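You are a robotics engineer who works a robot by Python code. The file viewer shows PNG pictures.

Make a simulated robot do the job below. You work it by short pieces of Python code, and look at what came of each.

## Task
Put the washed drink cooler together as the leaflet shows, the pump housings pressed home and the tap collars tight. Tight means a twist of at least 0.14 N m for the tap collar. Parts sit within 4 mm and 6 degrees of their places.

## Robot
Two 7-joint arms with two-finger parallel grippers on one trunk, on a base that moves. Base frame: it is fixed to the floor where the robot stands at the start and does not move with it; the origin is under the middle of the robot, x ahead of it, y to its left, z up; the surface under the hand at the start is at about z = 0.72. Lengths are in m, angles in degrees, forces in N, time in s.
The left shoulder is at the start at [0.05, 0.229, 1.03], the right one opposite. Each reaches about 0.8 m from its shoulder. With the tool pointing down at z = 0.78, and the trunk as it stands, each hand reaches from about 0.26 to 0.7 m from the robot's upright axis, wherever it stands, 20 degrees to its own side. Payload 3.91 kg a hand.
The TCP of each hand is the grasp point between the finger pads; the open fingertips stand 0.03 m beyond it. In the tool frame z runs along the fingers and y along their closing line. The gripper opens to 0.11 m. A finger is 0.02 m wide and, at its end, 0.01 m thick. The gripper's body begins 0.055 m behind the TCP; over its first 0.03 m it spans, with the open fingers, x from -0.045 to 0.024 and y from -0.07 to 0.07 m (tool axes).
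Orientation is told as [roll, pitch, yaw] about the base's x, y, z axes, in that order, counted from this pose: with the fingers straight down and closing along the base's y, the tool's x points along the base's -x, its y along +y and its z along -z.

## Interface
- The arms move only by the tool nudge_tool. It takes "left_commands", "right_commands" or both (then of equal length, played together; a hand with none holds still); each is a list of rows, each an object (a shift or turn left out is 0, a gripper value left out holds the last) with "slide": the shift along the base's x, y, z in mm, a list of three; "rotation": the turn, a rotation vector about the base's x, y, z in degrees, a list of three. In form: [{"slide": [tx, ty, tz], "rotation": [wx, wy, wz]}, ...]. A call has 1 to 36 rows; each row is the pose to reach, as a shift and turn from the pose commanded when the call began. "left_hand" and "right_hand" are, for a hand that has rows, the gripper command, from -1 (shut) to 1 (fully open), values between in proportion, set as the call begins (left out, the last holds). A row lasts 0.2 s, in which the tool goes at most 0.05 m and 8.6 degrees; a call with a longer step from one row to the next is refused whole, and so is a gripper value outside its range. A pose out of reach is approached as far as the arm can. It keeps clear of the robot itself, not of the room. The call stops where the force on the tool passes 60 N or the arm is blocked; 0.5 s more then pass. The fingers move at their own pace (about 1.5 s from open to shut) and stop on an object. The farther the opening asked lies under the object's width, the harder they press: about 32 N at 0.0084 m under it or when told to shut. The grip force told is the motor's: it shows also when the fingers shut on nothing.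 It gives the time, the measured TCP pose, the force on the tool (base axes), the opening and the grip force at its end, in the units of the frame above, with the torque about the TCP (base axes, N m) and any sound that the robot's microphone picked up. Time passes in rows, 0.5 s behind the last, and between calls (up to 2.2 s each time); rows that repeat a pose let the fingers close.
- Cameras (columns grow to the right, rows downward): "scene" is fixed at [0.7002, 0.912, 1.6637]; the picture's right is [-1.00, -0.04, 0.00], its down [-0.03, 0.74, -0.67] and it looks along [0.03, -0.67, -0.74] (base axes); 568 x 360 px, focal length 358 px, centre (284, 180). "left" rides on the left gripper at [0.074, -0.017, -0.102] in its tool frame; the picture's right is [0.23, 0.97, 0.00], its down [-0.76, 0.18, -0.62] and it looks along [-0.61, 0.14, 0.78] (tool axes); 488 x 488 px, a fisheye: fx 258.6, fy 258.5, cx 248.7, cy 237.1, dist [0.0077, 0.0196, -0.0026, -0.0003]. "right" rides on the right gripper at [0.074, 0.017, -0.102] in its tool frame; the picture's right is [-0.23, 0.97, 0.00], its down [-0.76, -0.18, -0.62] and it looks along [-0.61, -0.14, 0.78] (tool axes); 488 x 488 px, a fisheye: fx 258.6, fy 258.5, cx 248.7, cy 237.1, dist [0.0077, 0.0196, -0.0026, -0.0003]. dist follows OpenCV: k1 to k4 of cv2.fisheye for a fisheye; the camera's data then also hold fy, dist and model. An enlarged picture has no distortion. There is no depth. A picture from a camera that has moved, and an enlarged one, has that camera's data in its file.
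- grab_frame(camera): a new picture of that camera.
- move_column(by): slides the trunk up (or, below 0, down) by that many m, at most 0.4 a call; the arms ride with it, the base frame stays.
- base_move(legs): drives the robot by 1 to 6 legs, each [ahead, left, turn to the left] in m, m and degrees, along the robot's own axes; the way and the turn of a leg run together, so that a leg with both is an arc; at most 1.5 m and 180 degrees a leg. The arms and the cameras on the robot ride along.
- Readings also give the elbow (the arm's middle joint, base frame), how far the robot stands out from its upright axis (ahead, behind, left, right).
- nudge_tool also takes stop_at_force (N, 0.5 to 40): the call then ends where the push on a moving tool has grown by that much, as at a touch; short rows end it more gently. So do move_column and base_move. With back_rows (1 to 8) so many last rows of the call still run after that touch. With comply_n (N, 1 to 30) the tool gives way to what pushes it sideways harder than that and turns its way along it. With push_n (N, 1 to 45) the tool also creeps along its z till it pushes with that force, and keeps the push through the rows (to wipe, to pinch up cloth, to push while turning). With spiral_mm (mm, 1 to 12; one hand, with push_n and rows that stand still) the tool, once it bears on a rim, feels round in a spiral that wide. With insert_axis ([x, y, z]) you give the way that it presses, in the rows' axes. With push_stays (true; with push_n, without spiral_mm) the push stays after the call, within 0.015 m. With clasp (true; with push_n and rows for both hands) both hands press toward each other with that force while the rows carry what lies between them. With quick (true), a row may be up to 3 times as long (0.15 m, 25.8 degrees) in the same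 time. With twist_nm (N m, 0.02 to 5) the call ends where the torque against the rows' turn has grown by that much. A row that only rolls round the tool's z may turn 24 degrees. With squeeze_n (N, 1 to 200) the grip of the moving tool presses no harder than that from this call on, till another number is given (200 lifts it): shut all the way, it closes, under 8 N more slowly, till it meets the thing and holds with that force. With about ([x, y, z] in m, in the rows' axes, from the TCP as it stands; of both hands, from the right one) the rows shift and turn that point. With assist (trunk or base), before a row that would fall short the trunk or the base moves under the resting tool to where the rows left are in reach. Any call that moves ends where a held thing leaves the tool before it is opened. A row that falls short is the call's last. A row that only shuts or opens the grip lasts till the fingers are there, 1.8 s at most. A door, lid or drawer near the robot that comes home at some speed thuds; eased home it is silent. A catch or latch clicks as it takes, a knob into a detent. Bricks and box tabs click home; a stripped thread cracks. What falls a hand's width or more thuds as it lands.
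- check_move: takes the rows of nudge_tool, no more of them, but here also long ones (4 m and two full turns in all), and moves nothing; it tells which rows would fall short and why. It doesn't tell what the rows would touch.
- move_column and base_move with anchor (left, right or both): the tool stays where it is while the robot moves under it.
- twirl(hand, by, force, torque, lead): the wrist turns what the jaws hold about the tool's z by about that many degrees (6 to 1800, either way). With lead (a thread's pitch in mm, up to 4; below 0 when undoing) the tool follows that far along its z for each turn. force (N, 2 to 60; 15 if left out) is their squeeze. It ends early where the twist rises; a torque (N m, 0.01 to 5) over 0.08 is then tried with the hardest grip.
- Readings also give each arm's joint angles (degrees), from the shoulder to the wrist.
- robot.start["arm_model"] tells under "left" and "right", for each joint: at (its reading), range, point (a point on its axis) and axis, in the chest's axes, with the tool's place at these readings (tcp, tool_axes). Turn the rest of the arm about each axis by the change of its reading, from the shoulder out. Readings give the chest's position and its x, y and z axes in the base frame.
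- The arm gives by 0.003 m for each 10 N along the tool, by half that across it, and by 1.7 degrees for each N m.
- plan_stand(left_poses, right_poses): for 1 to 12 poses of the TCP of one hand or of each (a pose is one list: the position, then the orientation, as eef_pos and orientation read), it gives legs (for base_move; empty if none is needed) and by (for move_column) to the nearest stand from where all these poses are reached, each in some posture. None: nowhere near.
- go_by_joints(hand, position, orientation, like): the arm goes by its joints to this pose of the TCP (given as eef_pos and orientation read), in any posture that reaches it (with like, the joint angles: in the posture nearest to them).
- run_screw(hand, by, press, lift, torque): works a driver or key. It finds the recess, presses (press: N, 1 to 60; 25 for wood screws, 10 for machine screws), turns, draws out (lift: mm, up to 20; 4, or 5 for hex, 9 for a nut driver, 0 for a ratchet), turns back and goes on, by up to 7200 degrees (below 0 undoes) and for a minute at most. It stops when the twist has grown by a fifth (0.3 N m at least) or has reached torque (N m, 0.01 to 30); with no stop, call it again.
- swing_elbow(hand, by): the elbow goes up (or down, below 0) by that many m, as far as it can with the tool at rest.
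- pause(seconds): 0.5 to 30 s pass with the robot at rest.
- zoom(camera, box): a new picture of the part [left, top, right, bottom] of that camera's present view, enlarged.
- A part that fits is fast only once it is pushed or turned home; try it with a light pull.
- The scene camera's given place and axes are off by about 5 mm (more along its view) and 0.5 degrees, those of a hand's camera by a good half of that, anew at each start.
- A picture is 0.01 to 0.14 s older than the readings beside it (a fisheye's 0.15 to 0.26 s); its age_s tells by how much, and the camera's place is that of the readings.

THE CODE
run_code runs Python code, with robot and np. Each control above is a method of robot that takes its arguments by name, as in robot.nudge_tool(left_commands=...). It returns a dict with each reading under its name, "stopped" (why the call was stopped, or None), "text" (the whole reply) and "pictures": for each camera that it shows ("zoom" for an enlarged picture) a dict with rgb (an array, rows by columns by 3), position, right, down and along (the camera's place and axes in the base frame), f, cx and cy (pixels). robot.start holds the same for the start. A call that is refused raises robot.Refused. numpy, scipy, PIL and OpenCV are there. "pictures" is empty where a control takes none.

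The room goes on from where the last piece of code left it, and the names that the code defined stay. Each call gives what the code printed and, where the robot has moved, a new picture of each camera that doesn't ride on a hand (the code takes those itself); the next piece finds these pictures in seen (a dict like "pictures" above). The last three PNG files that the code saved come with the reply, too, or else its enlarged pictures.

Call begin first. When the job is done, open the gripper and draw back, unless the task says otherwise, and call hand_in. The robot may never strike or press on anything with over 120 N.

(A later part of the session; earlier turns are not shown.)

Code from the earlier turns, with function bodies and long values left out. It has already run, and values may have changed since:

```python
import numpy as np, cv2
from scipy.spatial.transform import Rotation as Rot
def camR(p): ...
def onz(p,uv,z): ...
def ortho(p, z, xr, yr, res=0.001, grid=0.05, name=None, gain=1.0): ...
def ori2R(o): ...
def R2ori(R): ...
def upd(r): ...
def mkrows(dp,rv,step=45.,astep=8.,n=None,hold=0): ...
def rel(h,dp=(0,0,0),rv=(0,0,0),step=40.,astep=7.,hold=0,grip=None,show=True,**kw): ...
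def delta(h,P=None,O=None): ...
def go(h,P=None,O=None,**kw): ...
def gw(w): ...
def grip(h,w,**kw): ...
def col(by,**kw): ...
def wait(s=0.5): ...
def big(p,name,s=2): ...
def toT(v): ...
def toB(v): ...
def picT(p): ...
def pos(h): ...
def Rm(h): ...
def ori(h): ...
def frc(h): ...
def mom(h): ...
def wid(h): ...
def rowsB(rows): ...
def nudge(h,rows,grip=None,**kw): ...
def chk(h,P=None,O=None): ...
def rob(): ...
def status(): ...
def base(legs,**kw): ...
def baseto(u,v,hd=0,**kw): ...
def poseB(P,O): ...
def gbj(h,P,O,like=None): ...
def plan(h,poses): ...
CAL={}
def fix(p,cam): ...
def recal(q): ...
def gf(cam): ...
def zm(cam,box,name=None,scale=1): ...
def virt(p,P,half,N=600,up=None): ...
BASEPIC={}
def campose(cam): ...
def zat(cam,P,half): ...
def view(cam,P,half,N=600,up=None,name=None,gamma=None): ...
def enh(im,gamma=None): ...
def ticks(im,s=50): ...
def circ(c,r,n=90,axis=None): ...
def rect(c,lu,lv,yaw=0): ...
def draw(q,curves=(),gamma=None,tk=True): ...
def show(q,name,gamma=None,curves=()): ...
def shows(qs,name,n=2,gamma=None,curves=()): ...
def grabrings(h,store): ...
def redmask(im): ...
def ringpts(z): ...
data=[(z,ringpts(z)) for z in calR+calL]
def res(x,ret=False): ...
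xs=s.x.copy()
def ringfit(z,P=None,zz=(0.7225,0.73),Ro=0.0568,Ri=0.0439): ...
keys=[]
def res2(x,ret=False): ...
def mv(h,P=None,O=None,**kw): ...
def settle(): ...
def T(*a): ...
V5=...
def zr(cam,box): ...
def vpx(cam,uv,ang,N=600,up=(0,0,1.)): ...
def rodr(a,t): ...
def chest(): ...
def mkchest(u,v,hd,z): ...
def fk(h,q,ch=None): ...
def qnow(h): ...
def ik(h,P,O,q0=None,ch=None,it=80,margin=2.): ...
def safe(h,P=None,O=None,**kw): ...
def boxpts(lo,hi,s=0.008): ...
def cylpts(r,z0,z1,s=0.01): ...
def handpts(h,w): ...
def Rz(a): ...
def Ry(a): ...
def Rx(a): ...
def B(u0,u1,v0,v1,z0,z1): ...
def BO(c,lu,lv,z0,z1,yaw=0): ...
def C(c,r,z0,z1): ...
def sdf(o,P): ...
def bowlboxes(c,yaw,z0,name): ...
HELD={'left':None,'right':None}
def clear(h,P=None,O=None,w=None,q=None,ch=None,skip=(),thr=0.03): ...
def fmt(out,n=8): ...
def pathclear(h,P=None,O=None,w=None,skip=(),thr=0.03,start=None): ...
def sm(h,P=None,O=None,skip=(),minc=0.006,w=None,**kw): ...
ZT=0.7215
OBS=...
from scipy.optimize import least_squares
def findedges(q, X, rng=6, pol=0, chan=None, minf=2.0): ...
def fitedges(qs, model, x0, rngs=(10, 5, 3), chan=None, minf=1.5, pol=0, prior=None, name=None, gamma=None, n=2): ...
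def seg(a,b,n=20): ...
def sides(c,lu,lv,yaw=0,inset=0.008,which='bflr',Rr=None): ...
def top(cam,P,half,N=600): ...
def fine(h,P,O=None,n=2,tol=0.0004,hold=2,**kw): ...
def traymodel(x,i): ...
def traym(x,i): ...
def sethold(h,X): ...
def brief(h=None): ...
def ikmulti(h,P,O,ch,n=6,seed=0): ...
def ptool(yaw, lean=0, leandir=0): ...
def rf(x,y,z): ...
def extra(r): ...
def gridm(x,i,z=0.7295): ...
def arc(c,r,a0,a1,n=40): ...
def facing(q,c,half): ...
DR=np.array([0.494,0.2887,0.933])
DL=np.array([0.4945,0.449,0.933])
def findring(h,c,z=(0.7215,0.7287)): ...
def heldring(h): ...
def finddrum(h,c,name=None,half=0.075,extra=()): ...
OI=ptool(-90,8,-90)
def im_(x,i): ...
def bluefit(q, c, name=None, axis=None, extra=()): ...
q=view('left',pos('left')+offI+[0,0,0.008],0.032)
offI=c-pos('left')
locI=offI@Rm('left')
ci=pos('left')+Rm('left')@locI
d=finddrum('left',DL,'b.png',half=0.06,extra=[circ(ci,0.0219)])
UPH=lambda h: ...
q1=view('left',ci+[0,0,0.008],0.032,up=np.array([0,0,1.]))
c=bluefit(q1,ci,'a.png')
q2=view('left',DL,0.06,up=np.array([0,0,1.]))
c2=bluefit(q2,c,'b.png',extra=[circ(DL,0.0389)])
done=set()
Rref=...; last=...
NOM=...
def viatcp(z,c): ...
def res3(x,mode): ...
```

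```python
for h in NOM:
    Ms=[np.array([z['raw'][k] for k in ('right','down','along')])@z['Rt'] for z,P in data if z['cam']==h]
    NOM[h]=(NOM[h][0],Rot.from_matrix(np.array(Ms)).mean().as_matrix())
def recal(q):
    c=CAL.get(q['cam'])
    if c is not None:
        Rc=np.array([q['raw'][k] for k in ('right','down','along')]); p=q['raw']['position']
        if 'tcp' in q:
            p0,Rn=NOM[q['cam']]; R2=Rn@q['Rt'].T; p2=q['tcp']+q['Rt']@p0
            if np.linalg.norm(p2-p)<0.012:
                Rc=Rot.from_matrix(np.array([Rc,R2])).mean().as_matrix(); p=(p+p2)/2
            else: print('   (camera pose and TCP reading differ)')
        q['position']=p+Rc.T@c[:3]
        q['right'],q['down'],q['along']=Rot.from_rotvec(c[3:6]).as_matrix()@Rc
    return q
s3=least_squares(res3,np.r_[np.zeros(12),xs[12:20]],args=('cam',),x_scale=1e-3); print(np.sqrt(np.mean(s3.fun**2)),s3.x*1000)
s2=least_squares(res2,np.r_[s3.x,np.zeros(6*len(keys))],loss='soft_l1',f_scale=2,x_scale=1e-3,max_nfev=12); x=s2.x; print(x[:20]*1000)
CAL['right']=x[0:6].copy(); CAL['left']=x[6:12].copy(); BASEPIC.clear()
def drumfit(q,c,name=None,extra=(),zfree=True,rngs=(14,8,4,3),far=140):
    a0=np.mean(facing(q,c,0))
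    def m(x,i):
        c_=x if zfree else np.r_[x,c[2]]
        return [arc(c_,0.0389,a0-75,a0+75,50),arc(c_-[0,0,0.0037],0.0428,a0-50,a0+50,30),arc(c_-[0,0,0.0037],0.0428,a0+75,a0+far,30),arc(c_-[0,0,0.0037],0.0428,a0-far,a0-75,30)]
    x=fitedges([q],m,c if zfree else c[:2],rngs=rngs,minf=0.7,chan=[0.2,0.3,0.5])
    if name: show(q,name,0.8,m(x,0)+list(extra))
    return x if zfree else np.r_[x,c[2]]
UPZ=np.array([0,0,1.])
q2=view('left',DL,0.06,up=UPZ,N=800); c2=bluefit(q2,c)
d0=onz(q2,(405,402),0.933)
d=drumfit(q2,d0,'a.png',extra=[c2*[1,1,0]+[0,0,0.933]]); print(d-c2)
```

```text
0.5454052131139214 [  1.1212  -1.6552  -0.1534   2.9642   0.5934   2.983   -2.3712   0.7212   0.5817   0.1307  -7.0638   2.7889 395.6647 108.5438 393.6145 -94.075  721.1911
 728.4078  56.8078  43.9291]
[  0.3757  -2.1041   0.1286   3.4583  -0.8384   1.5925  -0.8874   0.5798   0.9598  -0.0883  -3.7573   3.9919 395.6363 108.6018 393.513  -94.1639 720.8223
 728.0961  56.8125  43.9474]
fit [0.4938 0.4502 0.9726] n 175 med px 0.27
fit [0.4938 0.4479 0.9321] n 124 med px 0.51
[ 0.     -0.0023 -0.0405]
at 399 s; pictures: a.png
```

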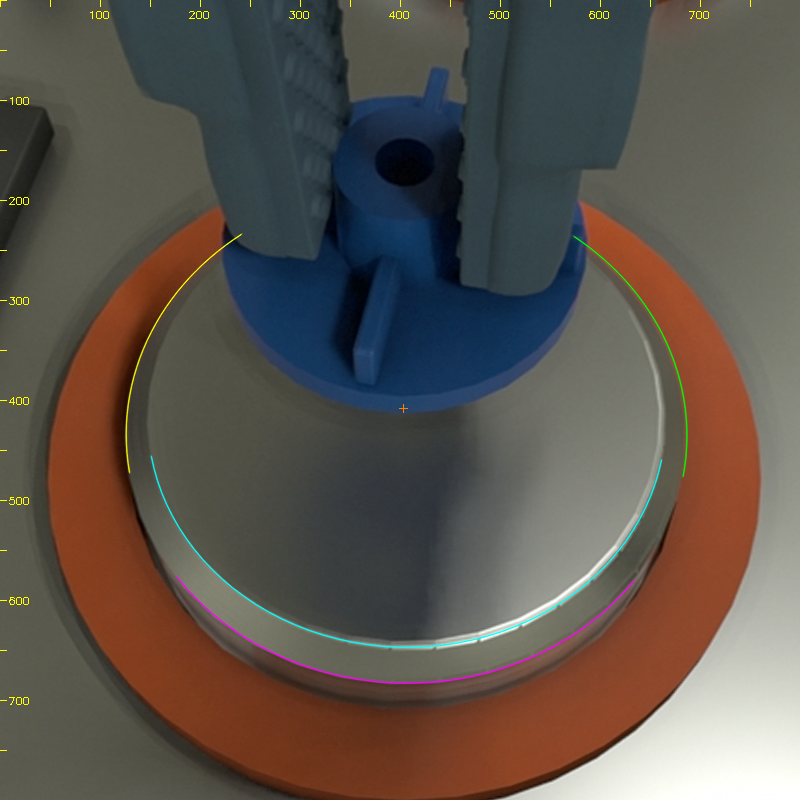

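```python
def impoff(h,D,ci,name=None):
    q2=view(h,D,0.06,up=UPZ,N=800); c2=bluefit(q2,ci); d=drumfit(q2,D,name,extra=[np.r_[c2[:2],D[2]]]); print('offset mm',np.round((d-c2)*1000,1)); return c2,d
rel('left',[0,-2.3,-14],step=5,hold=2); settle()
c2,d=impoff('left',d,c2+[0,-0.0023,-0.014],'a.png'); e=(d-c2)*1000
if np.hypot(*e[:2])>0.4: rel('left',[e[0],e[1],0],hold=2)
z0=pos('left')[2]
rel('left',[0,0,e[2]-2],step=1.5,stop_at_force=2.5); print('went',pos('left')[2]-z0,'of',e[2]); settle()
c2,d=impoff('left',d,c2+[0,0,pos('left')[2]-z0],'b.png')
```

```text
L [0.4947 0.4522 0.9997] [  0.   -8.2 -89.8] F [-0.1 -0.3 -0.2] M [ 0.02 -0.   -0.01] w 0.0152 g 18.9 |  left roll: [170.0, -170.0]
fit [0.4944 0.4478 0.9588] n 171 med px 0.25
fit [0.4947 0.4481 0.9321] n 124 med px 0.62
offset mm [  0.2   0.3 -26.7]
L [0.4941 0.4527 0.9724] [  0.   -8.2 -89.8] F [-0.8  0.4  0.7] M [ 0.02 -0.01 -0.01] w 0.0152 g 18.7 | STOP stopped in row 20 (left hand): touch left roll: [170.0, -170.0]
went -0.02739999999999998 of -26.70910806368665
fit [0.4945 0.4485 0.9317] n 150 med px 0.47
fit [0.4947 0.4489 0.9317] n 118 med px 0.64
offset mm [0.2 0.4 0. ]
at 406 s; pictures: scene, a.png, b.png
```

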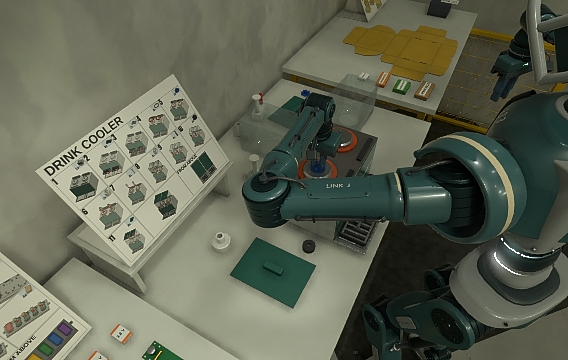

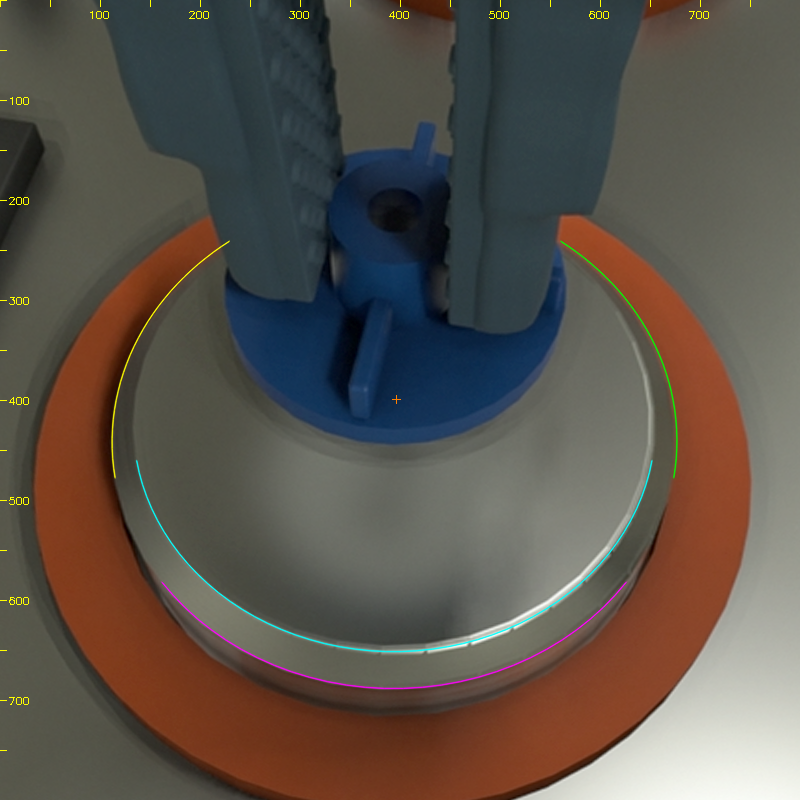

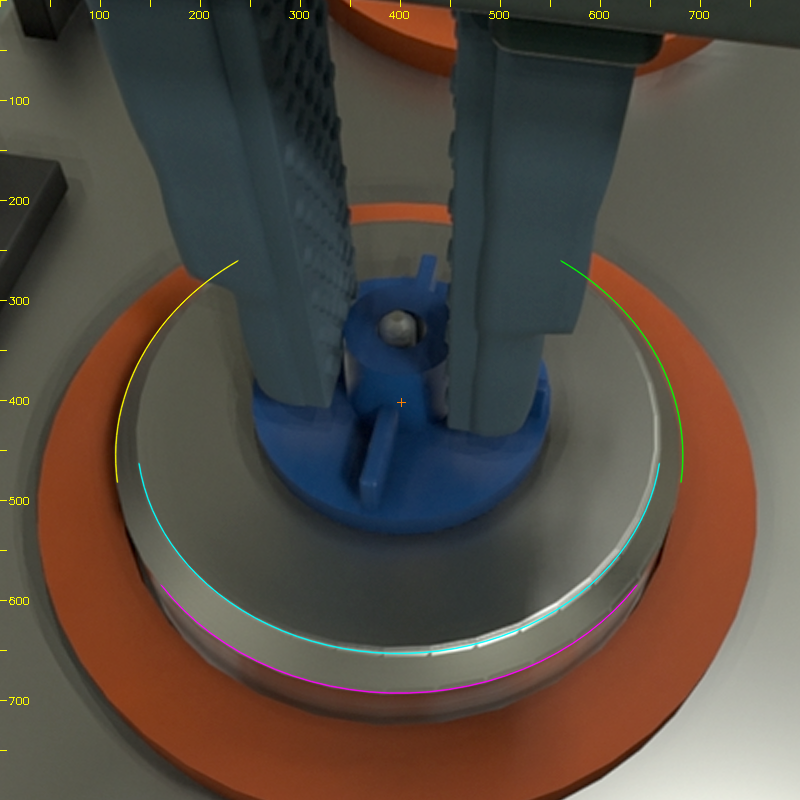

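```python
grip('left',0.035,squeeze_n=200); HELD['left']=None
rel('left',[0,5,60],step=15)
OBS['impDL']=C(DL,0.022,0.93,0.951)
sm('left',[0.47,0.52,1.10],ptool(-45,0))
baseto(-0.005,0.5,0); sm('left',rf(0.34,0.25,1.10),[0,0,0]); baseto(-0.005,0.10,0)
sm('right',[0.58,0.04,1.05],[0,-5,0],grip=1); settle()
W1={'bowlA':view('right',[0.573,-0.06,0.79],0.17),'houR':view('right',[0.61,0.147,0.745],0.05),'colR':view('right',[0.507,0.165,0.73],0.04),'tap':view('right',[0.58,0.06,0.75],0.05)}
shows(W1.values(),'a.png',gamma=0.75); big(campose('right'),'b.png')
```

```text
L [0.4942 0.4526 0.9724] [  0.   -8.2 -89.8] F [ 0.5  0.7 -0.1] M [0.   0.01 0.01] w 0.0354 g 0.1 |  left roll: [170.0, -170.0]
L [0.4929 0.458  1.0341] [  0.1  -8.3 -89.8] F [-0.4  0.5  0.4] M [-0.04 -0.02  0.04] w 0.0354 g 0.0 |  left roll: [170.0, -170.0]
L [0.4713 0.5199 1.0991] [ -0.1   0.3 -45.1] F [-0.6  0.7  0.3] M [-0.04 -0.03 -0.03] w 0.0354 g 0.2 |  left roll: [210.0, -120.0]
robot [-0.0056  0.5022 -0.4   ] None []
L [0.3347 0.7486 1.1004] [0.1 0.2 0. ] F [0.  0.  0.6] M [ 0.   -0.01  0.03] w 0.0354 g 0.2 |  left roll: [230.0, -100.0]
robot [-0.0021  0.0996  0.3   ] None []
R [0.5782 0.0401 1.0499] [-0.3 -5.   0.2] F [-0.7  0.8 -0.3] M [ 0.04 -0.01 -0.02] w 0.1094 g 0.0 |  right roll: [310.0, -40.0]
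at 420 s; pictures: scene, a.png, b.png
```

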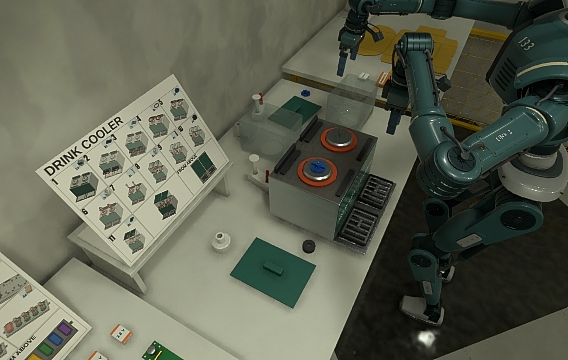

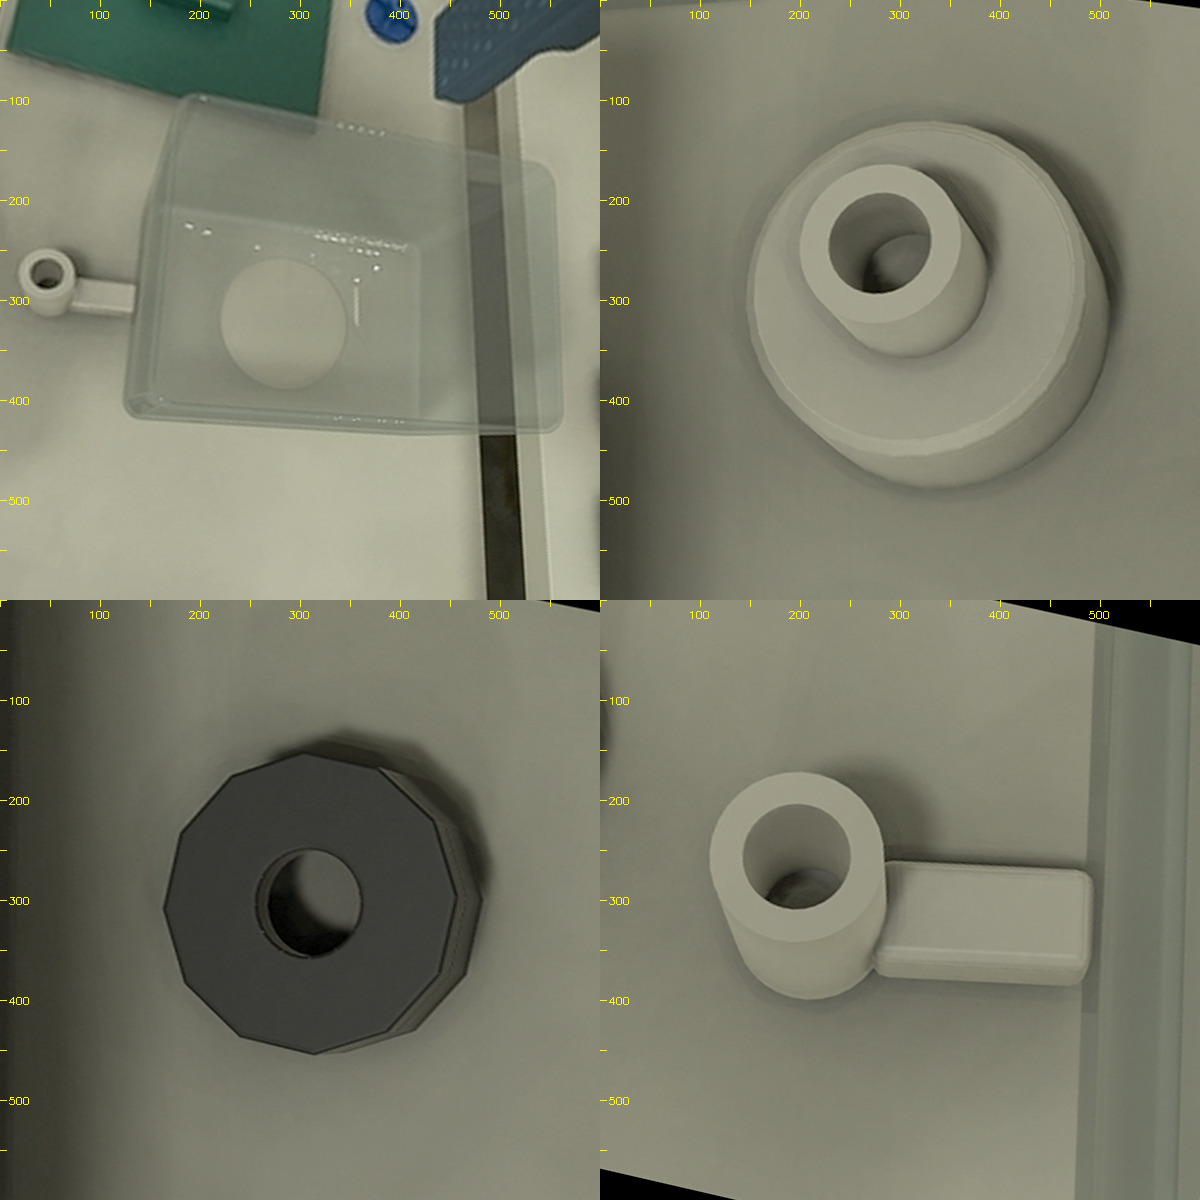

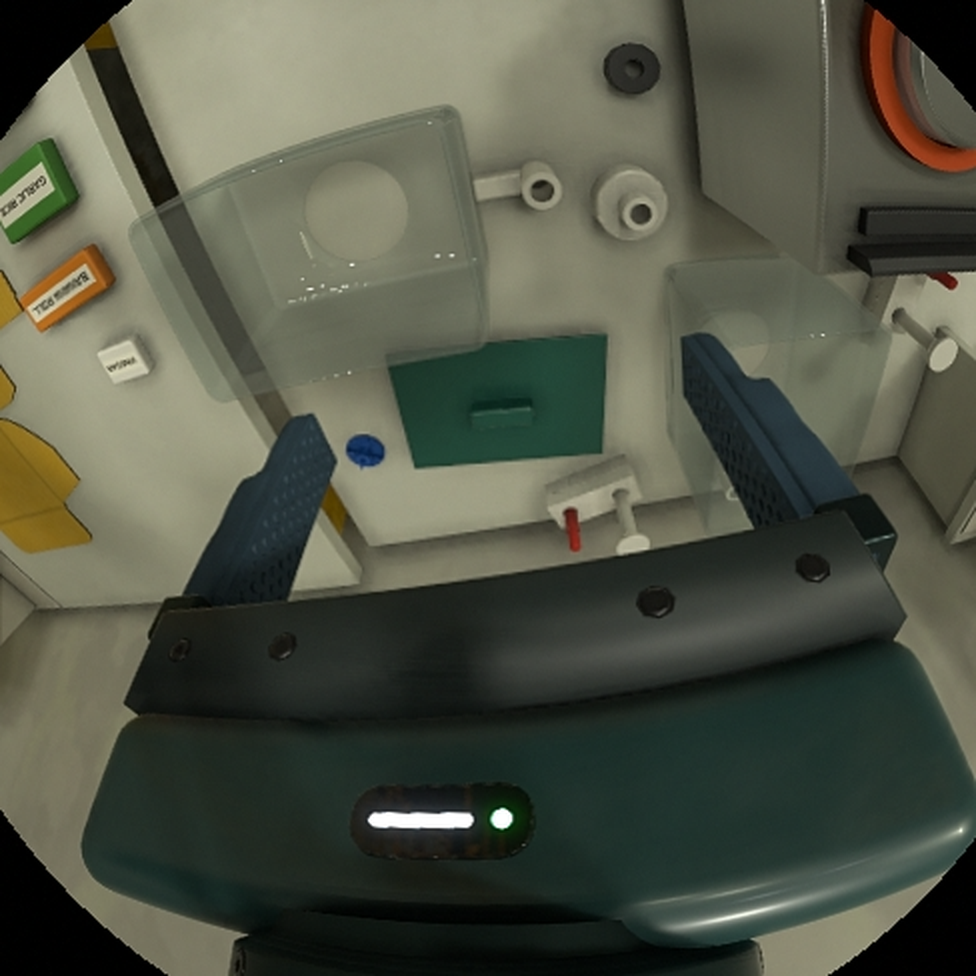

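```python
FW1=campose('right')
W1['imp']=view('right',[0.81,-0.16,0.73],0.04)
sm('right',[0.40,0.03,1.0],[0,-5,0]); sm('right',[0.40,0.04,0.86],[0,-35,0],step=25); settle()
W2={'bowlA':view('right',[0.573,-0.06,0.79],0.17),'houR':view('right',[0.61,0.147,0.745],0.05),'colR':view('right',[0.507,0.165,0.73],0.04),'tap':view('right',[0.58,0.06,0.75],0.05)}
shows(W2.values(),'a.png',gamma=0.75); big(campose('right'),'b.png')
```

```text
R [0.401  0.0288 0.9989] [ 0.3 -5.  -0.4] F [ 0.1 -0.2 -0.1] M [-0.01  0.02  0.02] w 0.1094 g 0.0 |  right roll: [270.0, -70.0]
R [0.4003 0.041  0.8586] [ -0.  -35.    0.4] F [ 0.7 -0.2 -0.5] M [-0.01  0.    0.  ] w 0.1094 g 0.1 |  right roll: [260.0, -130.0]
at 424 s; pictures: scene, a.png, b.png
```

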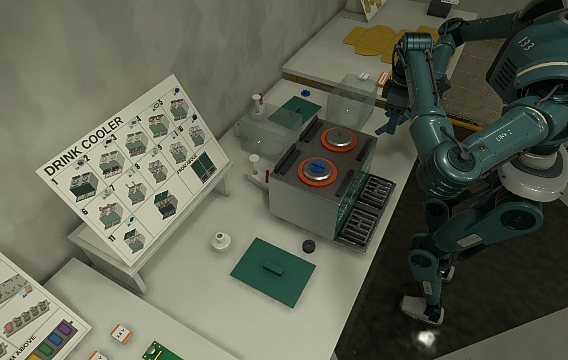

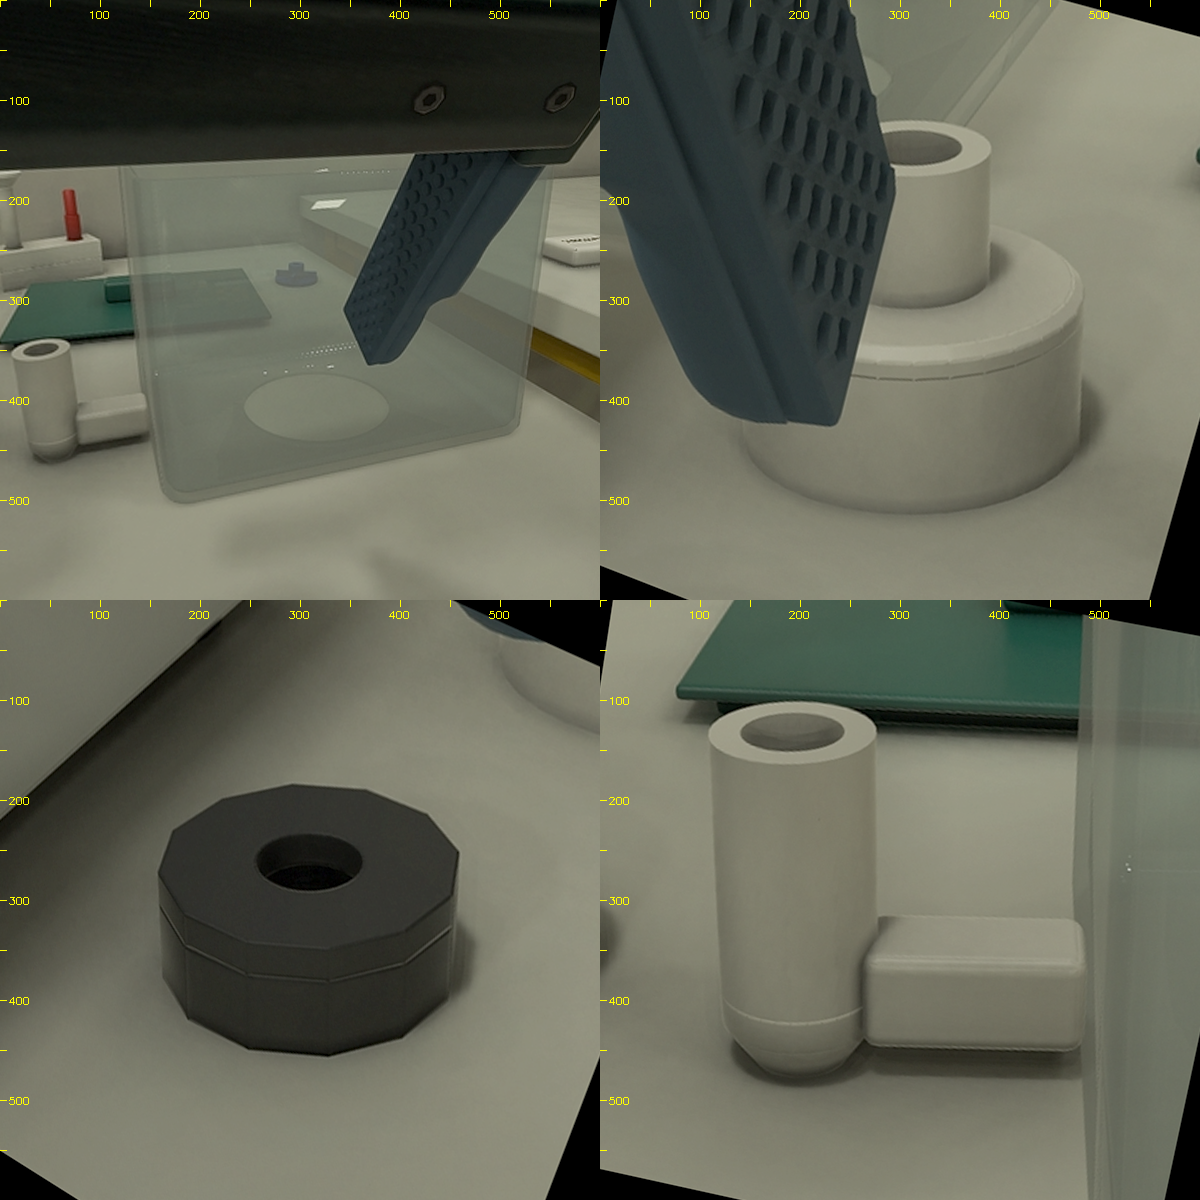

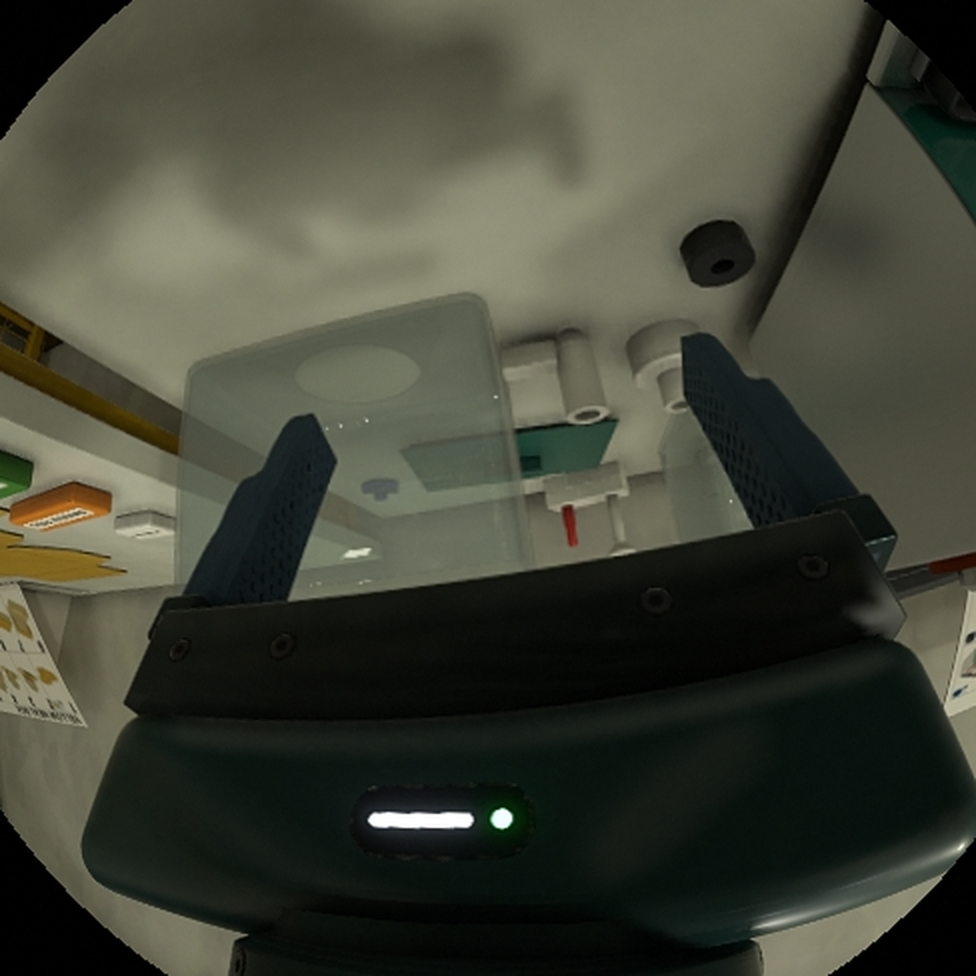

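```python
print('tap');tp=T(W1['tap'],(197,256),W2['tap'],(192,132))
qs=[W1['tap'],W2['tap']]
xt=fitedges(qs,lambda x,i:[arc(x[:3],x[3],0,360,60),arc(x[:3],x[4],0,360,60)],np.r_[tp,0.0135,0.0085],rngs=(8,4,3),minf=0.7)
print('collar');cp=T(W1['colR'],(309,303),W2['colR'],(309,262))
qs=[W1['colR'],W2['colR']]
xc=fitedges(qs,lambda x,i:[arc(x[:3],x[3],0,360,60)],np.r_[cp,0.007],rngs=(8,4,3),minf=0.3)
print([np.round(np.linalg.norm(onz(W1['colR'],uv,xc[2])-xc[:3]),4) for uv in [(163,308),(304,153),(457,303),(315,454)]])
print('housing');hp=T(W1['houR'],(280,243),W2['houR'],(310,148))
qs=[W1['houR'],W2['houR'],V5['hou']]
h2=onz(V5['hou'],(236,181),hp[2])
def hm(x,i):
    c=x[:2] if i<2 else x[9:11]; a0=np.mean(facing(qs[i],[c[0],c[1],0],0)); lo,hi=(a0-70,a0+70) if i!=1 else (a0-10,a0+75)
    f=(0,360) if i!=1 else (a0-20,a0+200)
    return [arc(np.r_[c,x[2]],x[3],*f,50),arc(np.r_[c,x[2]],x[4],*f,50),arc(np.r_[c,x[5]],x[3],lo,hi),arc(np.r_[c,x[5]],x[6],lo,hi),arc(np.r_[c,x[7]],x[8],lo,hi),arc(np.r_[c,0.721],x[8],lo,hi)]
xh=fitedges(qs,hm,np.r_[hp,0.0128,0.008,0.751,0.0265,0.749,0.0285,h2[:2]],rngs=(10,5,3),minf=0.5,name='a.png',gamma=0.8,n=3)
print('bowl A'); hc=T(W1['bowlA'],(284,323),W2['bowlA'],(316,407))
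xb=fitedges([W1['bowlA'],W2['bowlA']],lambda x,i:[arc(x[:3],x[3],0,360,60)],np.r_[hc,0.044],rngs=(8,4,3),minf=0.5)
print(onz(W2['bowlA'],[(166,500),(519,431)],0.7215))
T(W1['bowlA'],(127,410),W2['bowlA'],(130,168))
for z in (0.86,0.87): print(z,onz(W1['bowlA'],[(124,415),(180,93),(556,163),(563,434)],z))
print('impR',onz(W1['imp'],(300,300),0.73)); show(W1['imp'],'b.png')
```

```text
tap
[0.5805 0.0766 0.7798] [(-4.9, 0.2), (4.7, 0.1)]
fit [0.5805 0.0759 0.78   0.0135 0.0084] n 182 med px 0.23
collar
[0.5062 0.1626 0.7369] [(-4.8, 1.3), (4.8, 1.4)]
fit [0.5063 0.1623 0.7372 0.0072] n 81 med px 0.60
[np.float64(0.0196), np.float64(0.0198), np.float64(0.0201), np.float64(0.0197)]
housing
[0.6118 0.1451 0.7714] [(-4.5, 0.9), (4.4, 0.8)]
fit [0.6118 0.1443 0.7719 0.013  0.0082 0.7489 0.0268 0.7476 0.0289 0.6885 0.6947] n 585 med px 0.42
bowl A
[ 0.5721 -0.0712  0.7199] [(-1.4, -0.4), (1.5, -0.4)]
fit [ 0.5721 -0.0713  0.7233  0.0431] n 101 med px 0.55
[[ 0.5162  0.0305  0.7215]
 [ 0.5016 -0.1637  0.7215]]
[0.5064 0.0362 0.8743] [(5.9, 0.7), (-6.3, 0.6)]
0.86 [[ 0.5052  0.0384  0.86  ]
 [ 0.6502  0.0211  0.86  ]
 [ 0.6443 -0.1849  0.86  ]
 [ 0.4983 -0.1754  0.86  ]]
0.87 [[ 0.5049  0.0391  0.87  ]
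 [ 0.6448  0.0224  0.87  ]
 [ 0.6391 -0.1763  0.87  ]
 [ 0.4982 -0.1672  0.87  ]]
impR [ 0.81 -0.16  0.73]
at 424 s; pictures: a.png, b.png
```

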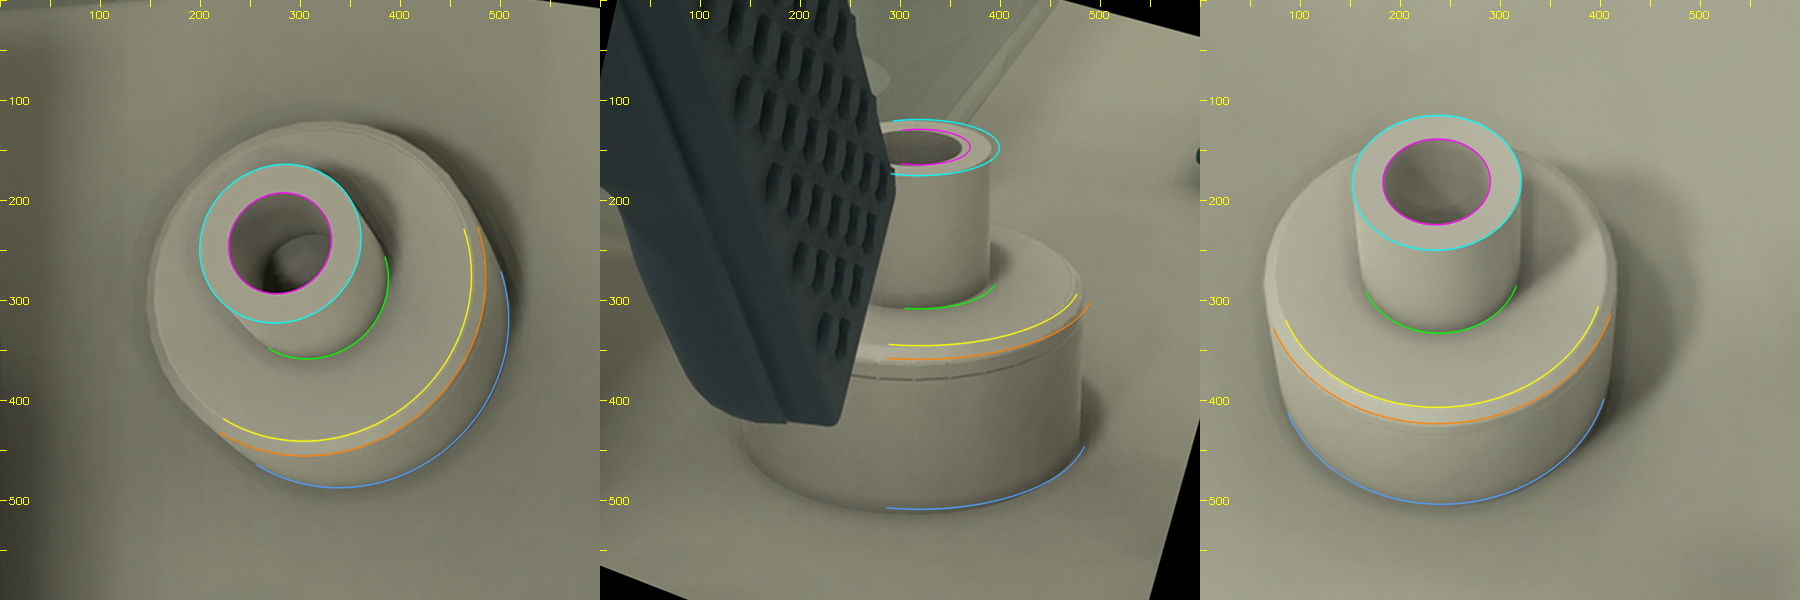

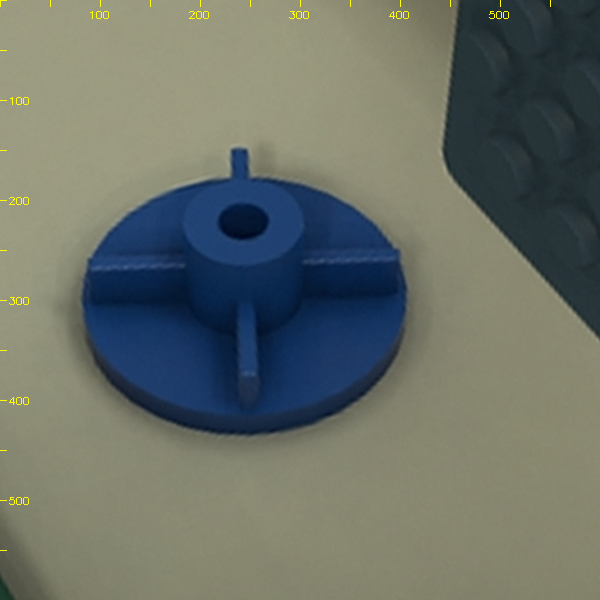

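```python
for k in list(OBS):
    if k.startswith('bowlA'): OBS.pop(k)
def bowlboxes(c,yaw,z0,name):
    Rr=Rz(yaw); c=np.array([c[0],c[1],0.]); o={}
    for k,(dx,dy,lu,lv) in {'f':(-0.098,0,0.004,0.14),'b':(0.098,0,0.004,0.14),'l':(0,0.068,0.2,0.004),'r':(0,-0.068,0.2,0.004)}.items():
        o[name+k]=BO(c+Rr@[dx,dy,0],lu,lv,z0,z0+0.15,yaw)
    o[name+'tap']=C(c+Rr@[-0.148,0,0],0.014,z0,z0+0.059); o[name+'arm']=BO(c+Rr@[-0.118,0,0],0.04,0.018,z0,z0+0.022,yaw)
    return o
OBS.update(bowlboxes([0.572,-0.0712],86.7-180,ZT,'bowlA')); OBS.update(bowlboxes([0.776,0.2375],178.7,ZT,'bowlB'))
OBS['houR']=C([0.6118,0.145],0.029,0.72,0.749); OBS['houRn']=C([0.6118,0.145],0.013,0.72,0.772); OBS['houL']=C([0.6885,0.6947],0.029,0.72,0.749); OBS['houLn']=C([0.6885,0.6947],0.013,0.72,0.772)
ci=onz(W1['imp'],(243,221),0.7393); print(ci); v1=onz(W1['imp'],[(90,262),(399,252)],0.7325); dv=v1[0]-v1[1]; av=np.degrees(np.arctan2(dv[1],dv[0]))-90; print(av)
OBS['impR']=C(ci,0.022,0.72,0.74)
sm('right',[0.38,0.0,1.08],[0,0,0]); sm('right',rf(0.38,-0.22,1.12),[0,0,-90],grip=gw(0.028))
baseto(-0.005,-0.06,0); baseto(-0.005,-0.06,72); baseto(0.01,-0.06,72); status()
```

```text
[ 0.819  -0.157   0.7393]
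-32.212422310892414
R [ 0.38   -0.0009  1.0819] [-0.2 -0.3  0.1] F [1.1 0.1 0.6] M [ 0.03 -0.02 -0.01] w 0.1094 g 0.1 |  right roll: [270.0, -70.0]
R [ 0.3783 -0.1167  1.1182] [  0.    0.  -90.5] F [-0.1  0.4 -0.4] M [-0.01 -0.02  0.01] w 0.0279 g 0.0 |  right roll: [200.0, -150.0]
robot [-0.0057 -0.062   0.1   ] None []
robot [-0.0024 -0.0621 72.8   ] None []
robot [ 0.0065 -0.0604 72.    ] None []
L [-0.1257  0.3391  1.0997] [ 0.2  0.2 72.2] F [-0.2  0.  -0.4] M [-0.   -0.01  0.03] w 0.0354 g 0.2 |  
R [0.3334 0.232  1.1187] [  0.    0.  -18.6] F [-0.1  0.2  0.4] M [-0.02  0.01  0.01] w 0.0279 g 0.2 |  
robot [ 0.0065 -0.0604 72.    ] chest z 1.2164 travel [-0.435, 0.068] t 435.3
left q [83.1, 65.0, -65.9, 128.8, 99.3, -105.8, 64.7] elbow [-0.4106  0.2809  1.2026]
right q [92.1, 55.4, -73.8, 119.6, -79.8, 104.9, -23.7] elbow [0.5336 0.0223 1.2272]
at 435 s; pictures: scene
```

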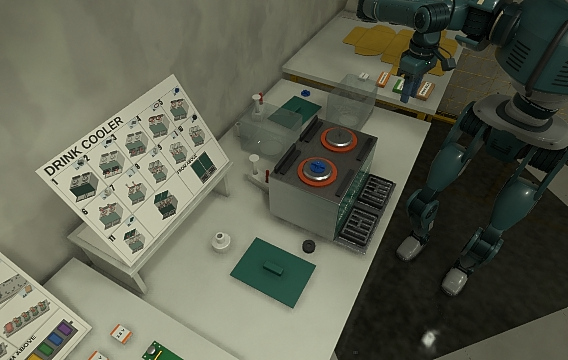

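```python
sm('right',[0.60,-0.02,1.06],ptool(-120,0))
sm('right',[0.72,-0.08,1.0],ptool(-205,15,-25)); settle()
W3={'stand2':view('right',[0.921,0.078,0.78],0.09),'lid':view('right',[0.795,0.0,0.73],0.14)}
shows(W3.values(),'a.png',gamma=0.8)
for lean in (12,16,20,24):
    O=ptool(-205,lean,-25); P=np.r_[ci[:2],0.7325]-0.0285*O[:,2]; qq,e=ik('right',P,O); print(lean,np.round(qq),round(e,4),fmt(clear('right',P,O,0.028,qq,skip=('impR','table')),4))
```

```text
R [ 0.5993 -0.0201  1.0605] [   0.2    0.  -120.2] F [-0.7 -0.2  0.6] M [-0.01  0.    0.02] w 0.0279 g 0.1 |  right roll: [160.0, -180.0]
R [ 0.7205 -0.0791  0.9988] [ -0.3  15.  155.3] F [-0.4  0.8 -0.3] M [-0.02 -0.02 -0.01] w 0.0279 g 0.1 |  right roll: [90.0, -250.0]
12 [  46.   73. -137.   30.   -7.   38.   24.] 0.0001 fing-lidR 25
16 [  52.   77. -138.   39.  -20.   29.   33.] 0.0002 fing-lidR 25
20 [  57.   79. -139.   45.  -36.   23.   45.] 0.0001 fing-lidR 25
24 [  60.   80. -140.   50.  -55.   19.   64.] 0.0001 fing-lidR 25
at 443 s; pictures: scene, a.png
```

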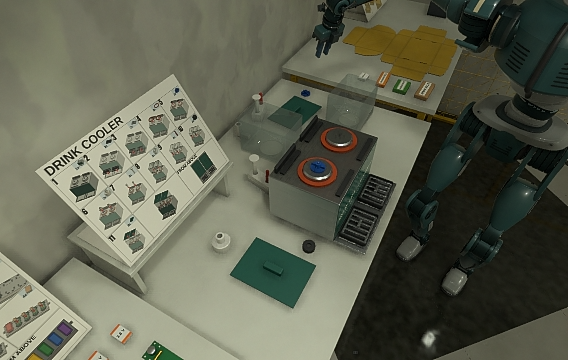

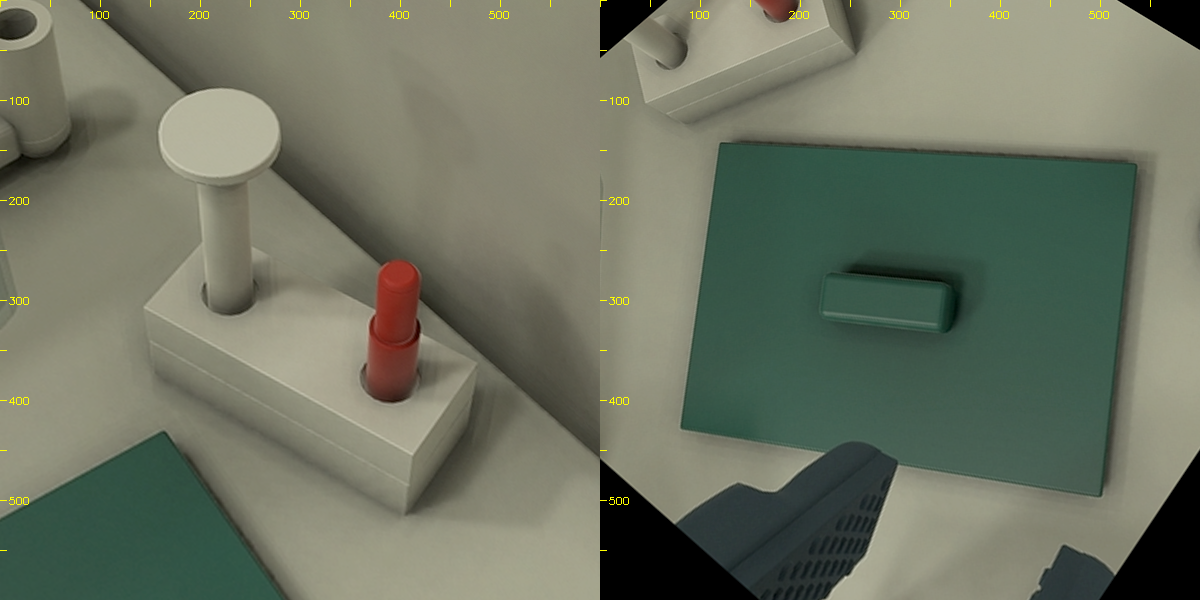

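```python
OI=ptool(-210,15,-30)
sm('right',np.r_[ci[:2],0.765]-0.0285*OI[:,2],OI,step=25,hold=3,skip=('impR',)); settle()
q=view('right',np.r_[ci[:2],0.73],0.032,up=UPZ); ci=bluefit(q,np.r_[ci[:2],ZT],'a.png')
def tipof(h,q=None):
    # fingertip centre in the same (averaged) frame as the picture
    p=campose(h); Rc=camR(p); c=CAL[h]; Rc0=Rot.from_rotvec(c[3:6]).as_matrix().T@Rc; p0=p['position']-Rc0.T@c[:3]
    Rt=Rc0.T@NOM[h][1]; tcp=p0-Rt@NOM[h][0]
    return tcp+0.0285*Rt[:,2],tcp,Rt
tip=tipof('right')[0]; e=(ci-tip)*1000; print(e)
rel('right',[e[0],e[1],e[2]+17],step=6,hold=2)
rel('right',[0,0,-9],step=1.5,stop_at_force=3)
settle(); q=view('right',np.r_[ci[:2],0.73],0.032,up=UPZ); ci=bluefit(q,ci,'b.png'); print((ci-tipof('right')[0])*1000)
```

```text
R [ 0.8112 -0.1534  0.7922] [  0.   15.  149.7] F [0.  0.  0.2] M [0.02 0.03 0.  ] w 0.0279 g 0.0 |  right roll: [120.0, -220.0]
fit [ 0.8199 -0.1556  0.7195] n 179 med px 0.27
[  1.9547   0.6362 -45.0354]
R [ 0.8152 -0.1531  0.7642] [ -0.1  14.9 149.7] F [-0.5  0.5  0.2] M [0.   0.04 0.03] w 0.0279 g 0.1 |  right roll: [130.0, -220.0]
R [ 0.8132 -0.153   0.7614] [  0.   14.9 149.6] F [-0.4 -0.1  0.5] M [-0.02  0.05  0.02] w 0.028 g 0.3 | STOP stopped in row 5 (right hand): touch right roll: [130.0, -220.0]
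fit [ 0.8201 -0.1575  0.7208] n 168 med px 0.24
[  0.0856  -1.0596 -13.103 ]
at 449 s; pictures: scene, a.png, b.png
```

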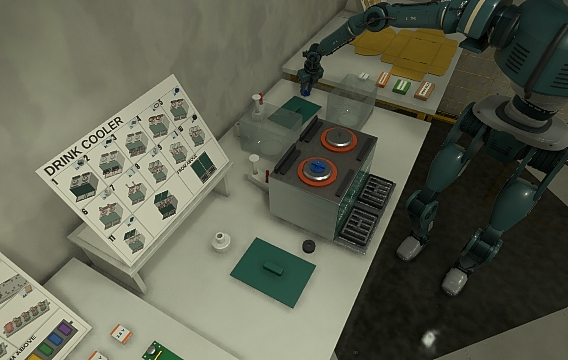

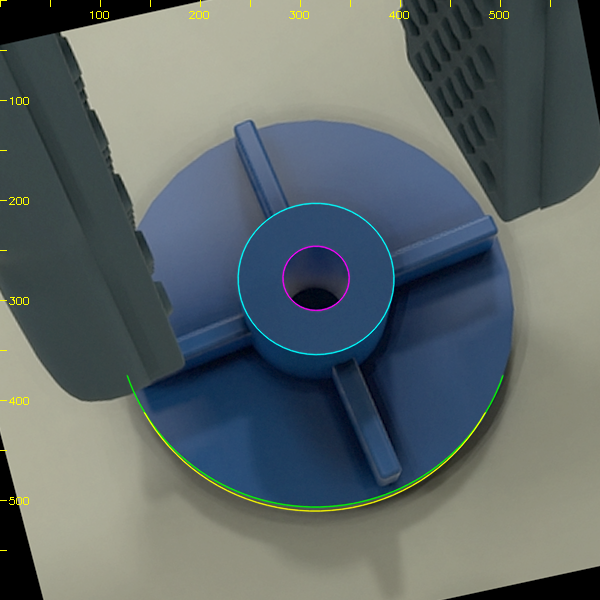

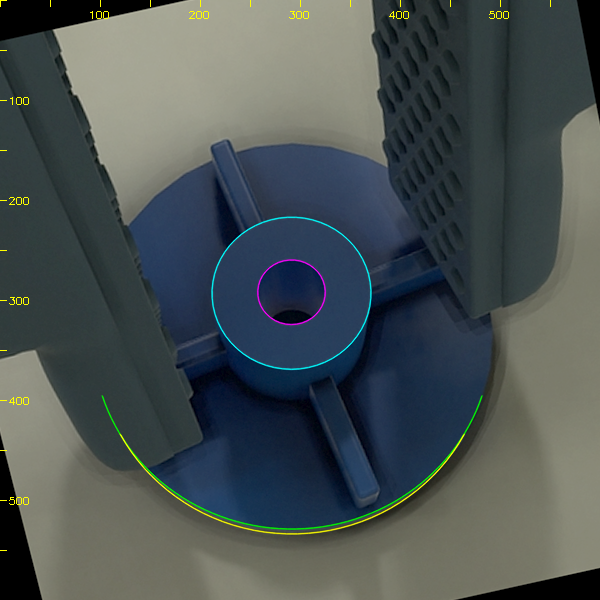

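```python
rel('right',[0,-0.5,0.6],hold=1)
grip('right',0,squeeze_n=20); OBS.pop('impR')
offI=ci-tipof('right')[1]; sethold('right',pos('right')+offI+cylpts(0.022,0,0.018))
rel('right',[0,0,50],step=10,hold=2); settle()
q=view('right',pos('right')+offI+[0,0,0.008],0.032,up=UPZ); c=bluefit(q,pos('right')+offI,'a.png'); _,tc,Rt=tipof('right'); locI=(c-tc)@Rt; print(locI)
sm('right',[0.76,-0.12,1.0],OI,step=30)
O2=Rz(70)@OI
sm('right',[0.60,0.12,1.04],Rz(40)@OI,step=30)
sm('right',DR-O2@locI+[0,0,0.042],O2,step=25,hold=3); settle()
_,tc,Rt=tipof('right'); ci=tc+Rt@locI
c2,d=impoff('right',DR,ci,'b.png'); print(c2,d)
```

```text
R [ 0.8154 -0.1542  0.7622] [ -0.1  14.9 149.6] F [-0.3  0.2  0.2] M [ 0.   -0.01  0.02] w 0.0279 g 0.2 |  right roll: [130.0, -220.0]
R [ 0.8153 -0.1539  0.762 ] [ -0.1  14.9 149.6] F [-0.3  0.1  0.3] M [ 0.    0.01 -0.03] w 0.0153 g 18.6 |  right roll: [130.0, -220.0]
R [ 0.814  -0.1542  0.81  ] [ -0.1  14.9 149.6] F [0.  0.9 0.6] M [-0.01  0.   -0.01] w 0.0153 g 18.2 |  right roll: [120.0, -220.0]
fit [ 0.8202 -0.1572  0.7691] n 175 med px 0.25
[-0.0037 -0.0001  0.0418]
R [ 0.7585 -0.1194  1.0006] [  0.2  15.2 150.1] F [0.6 0.2 0.3] M [0.01 0.02 0.03] w 0.0153 g 18.3 |  right roll: [90.0, -240.0]
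R [0.6026 0.1216 1.0414] [   0.1   14.8 -169.9] F [ 0.7 -0.5 -0.3] M [0.   0.01 0.02] w 0.0153 g 19.0 |  right roll: [90.0, -250.0]
   near: held-spinR 21, fing-spinR 29
R [0.486  0.2826 1.0172] [  -0.1   14.9 -140.3] F [ 0.   0.  -0.1] M [ 0.01 -0.    0.  ] w 0.0153 g 19.0 |  right roll: [100.0, -240.0]
fit [0.4917 0.2868 0.9754] n 148 med px 0.26
fit [0.4945 0.2882 0.9326] n 124 med px 0.45
offset mm [  2.8   1.3 -42.7]
[0.4917 0.2868 0.9754] [0.4945 0.2882 0.9326]
at 461 s; pictures: scene, a.png, b.png
```

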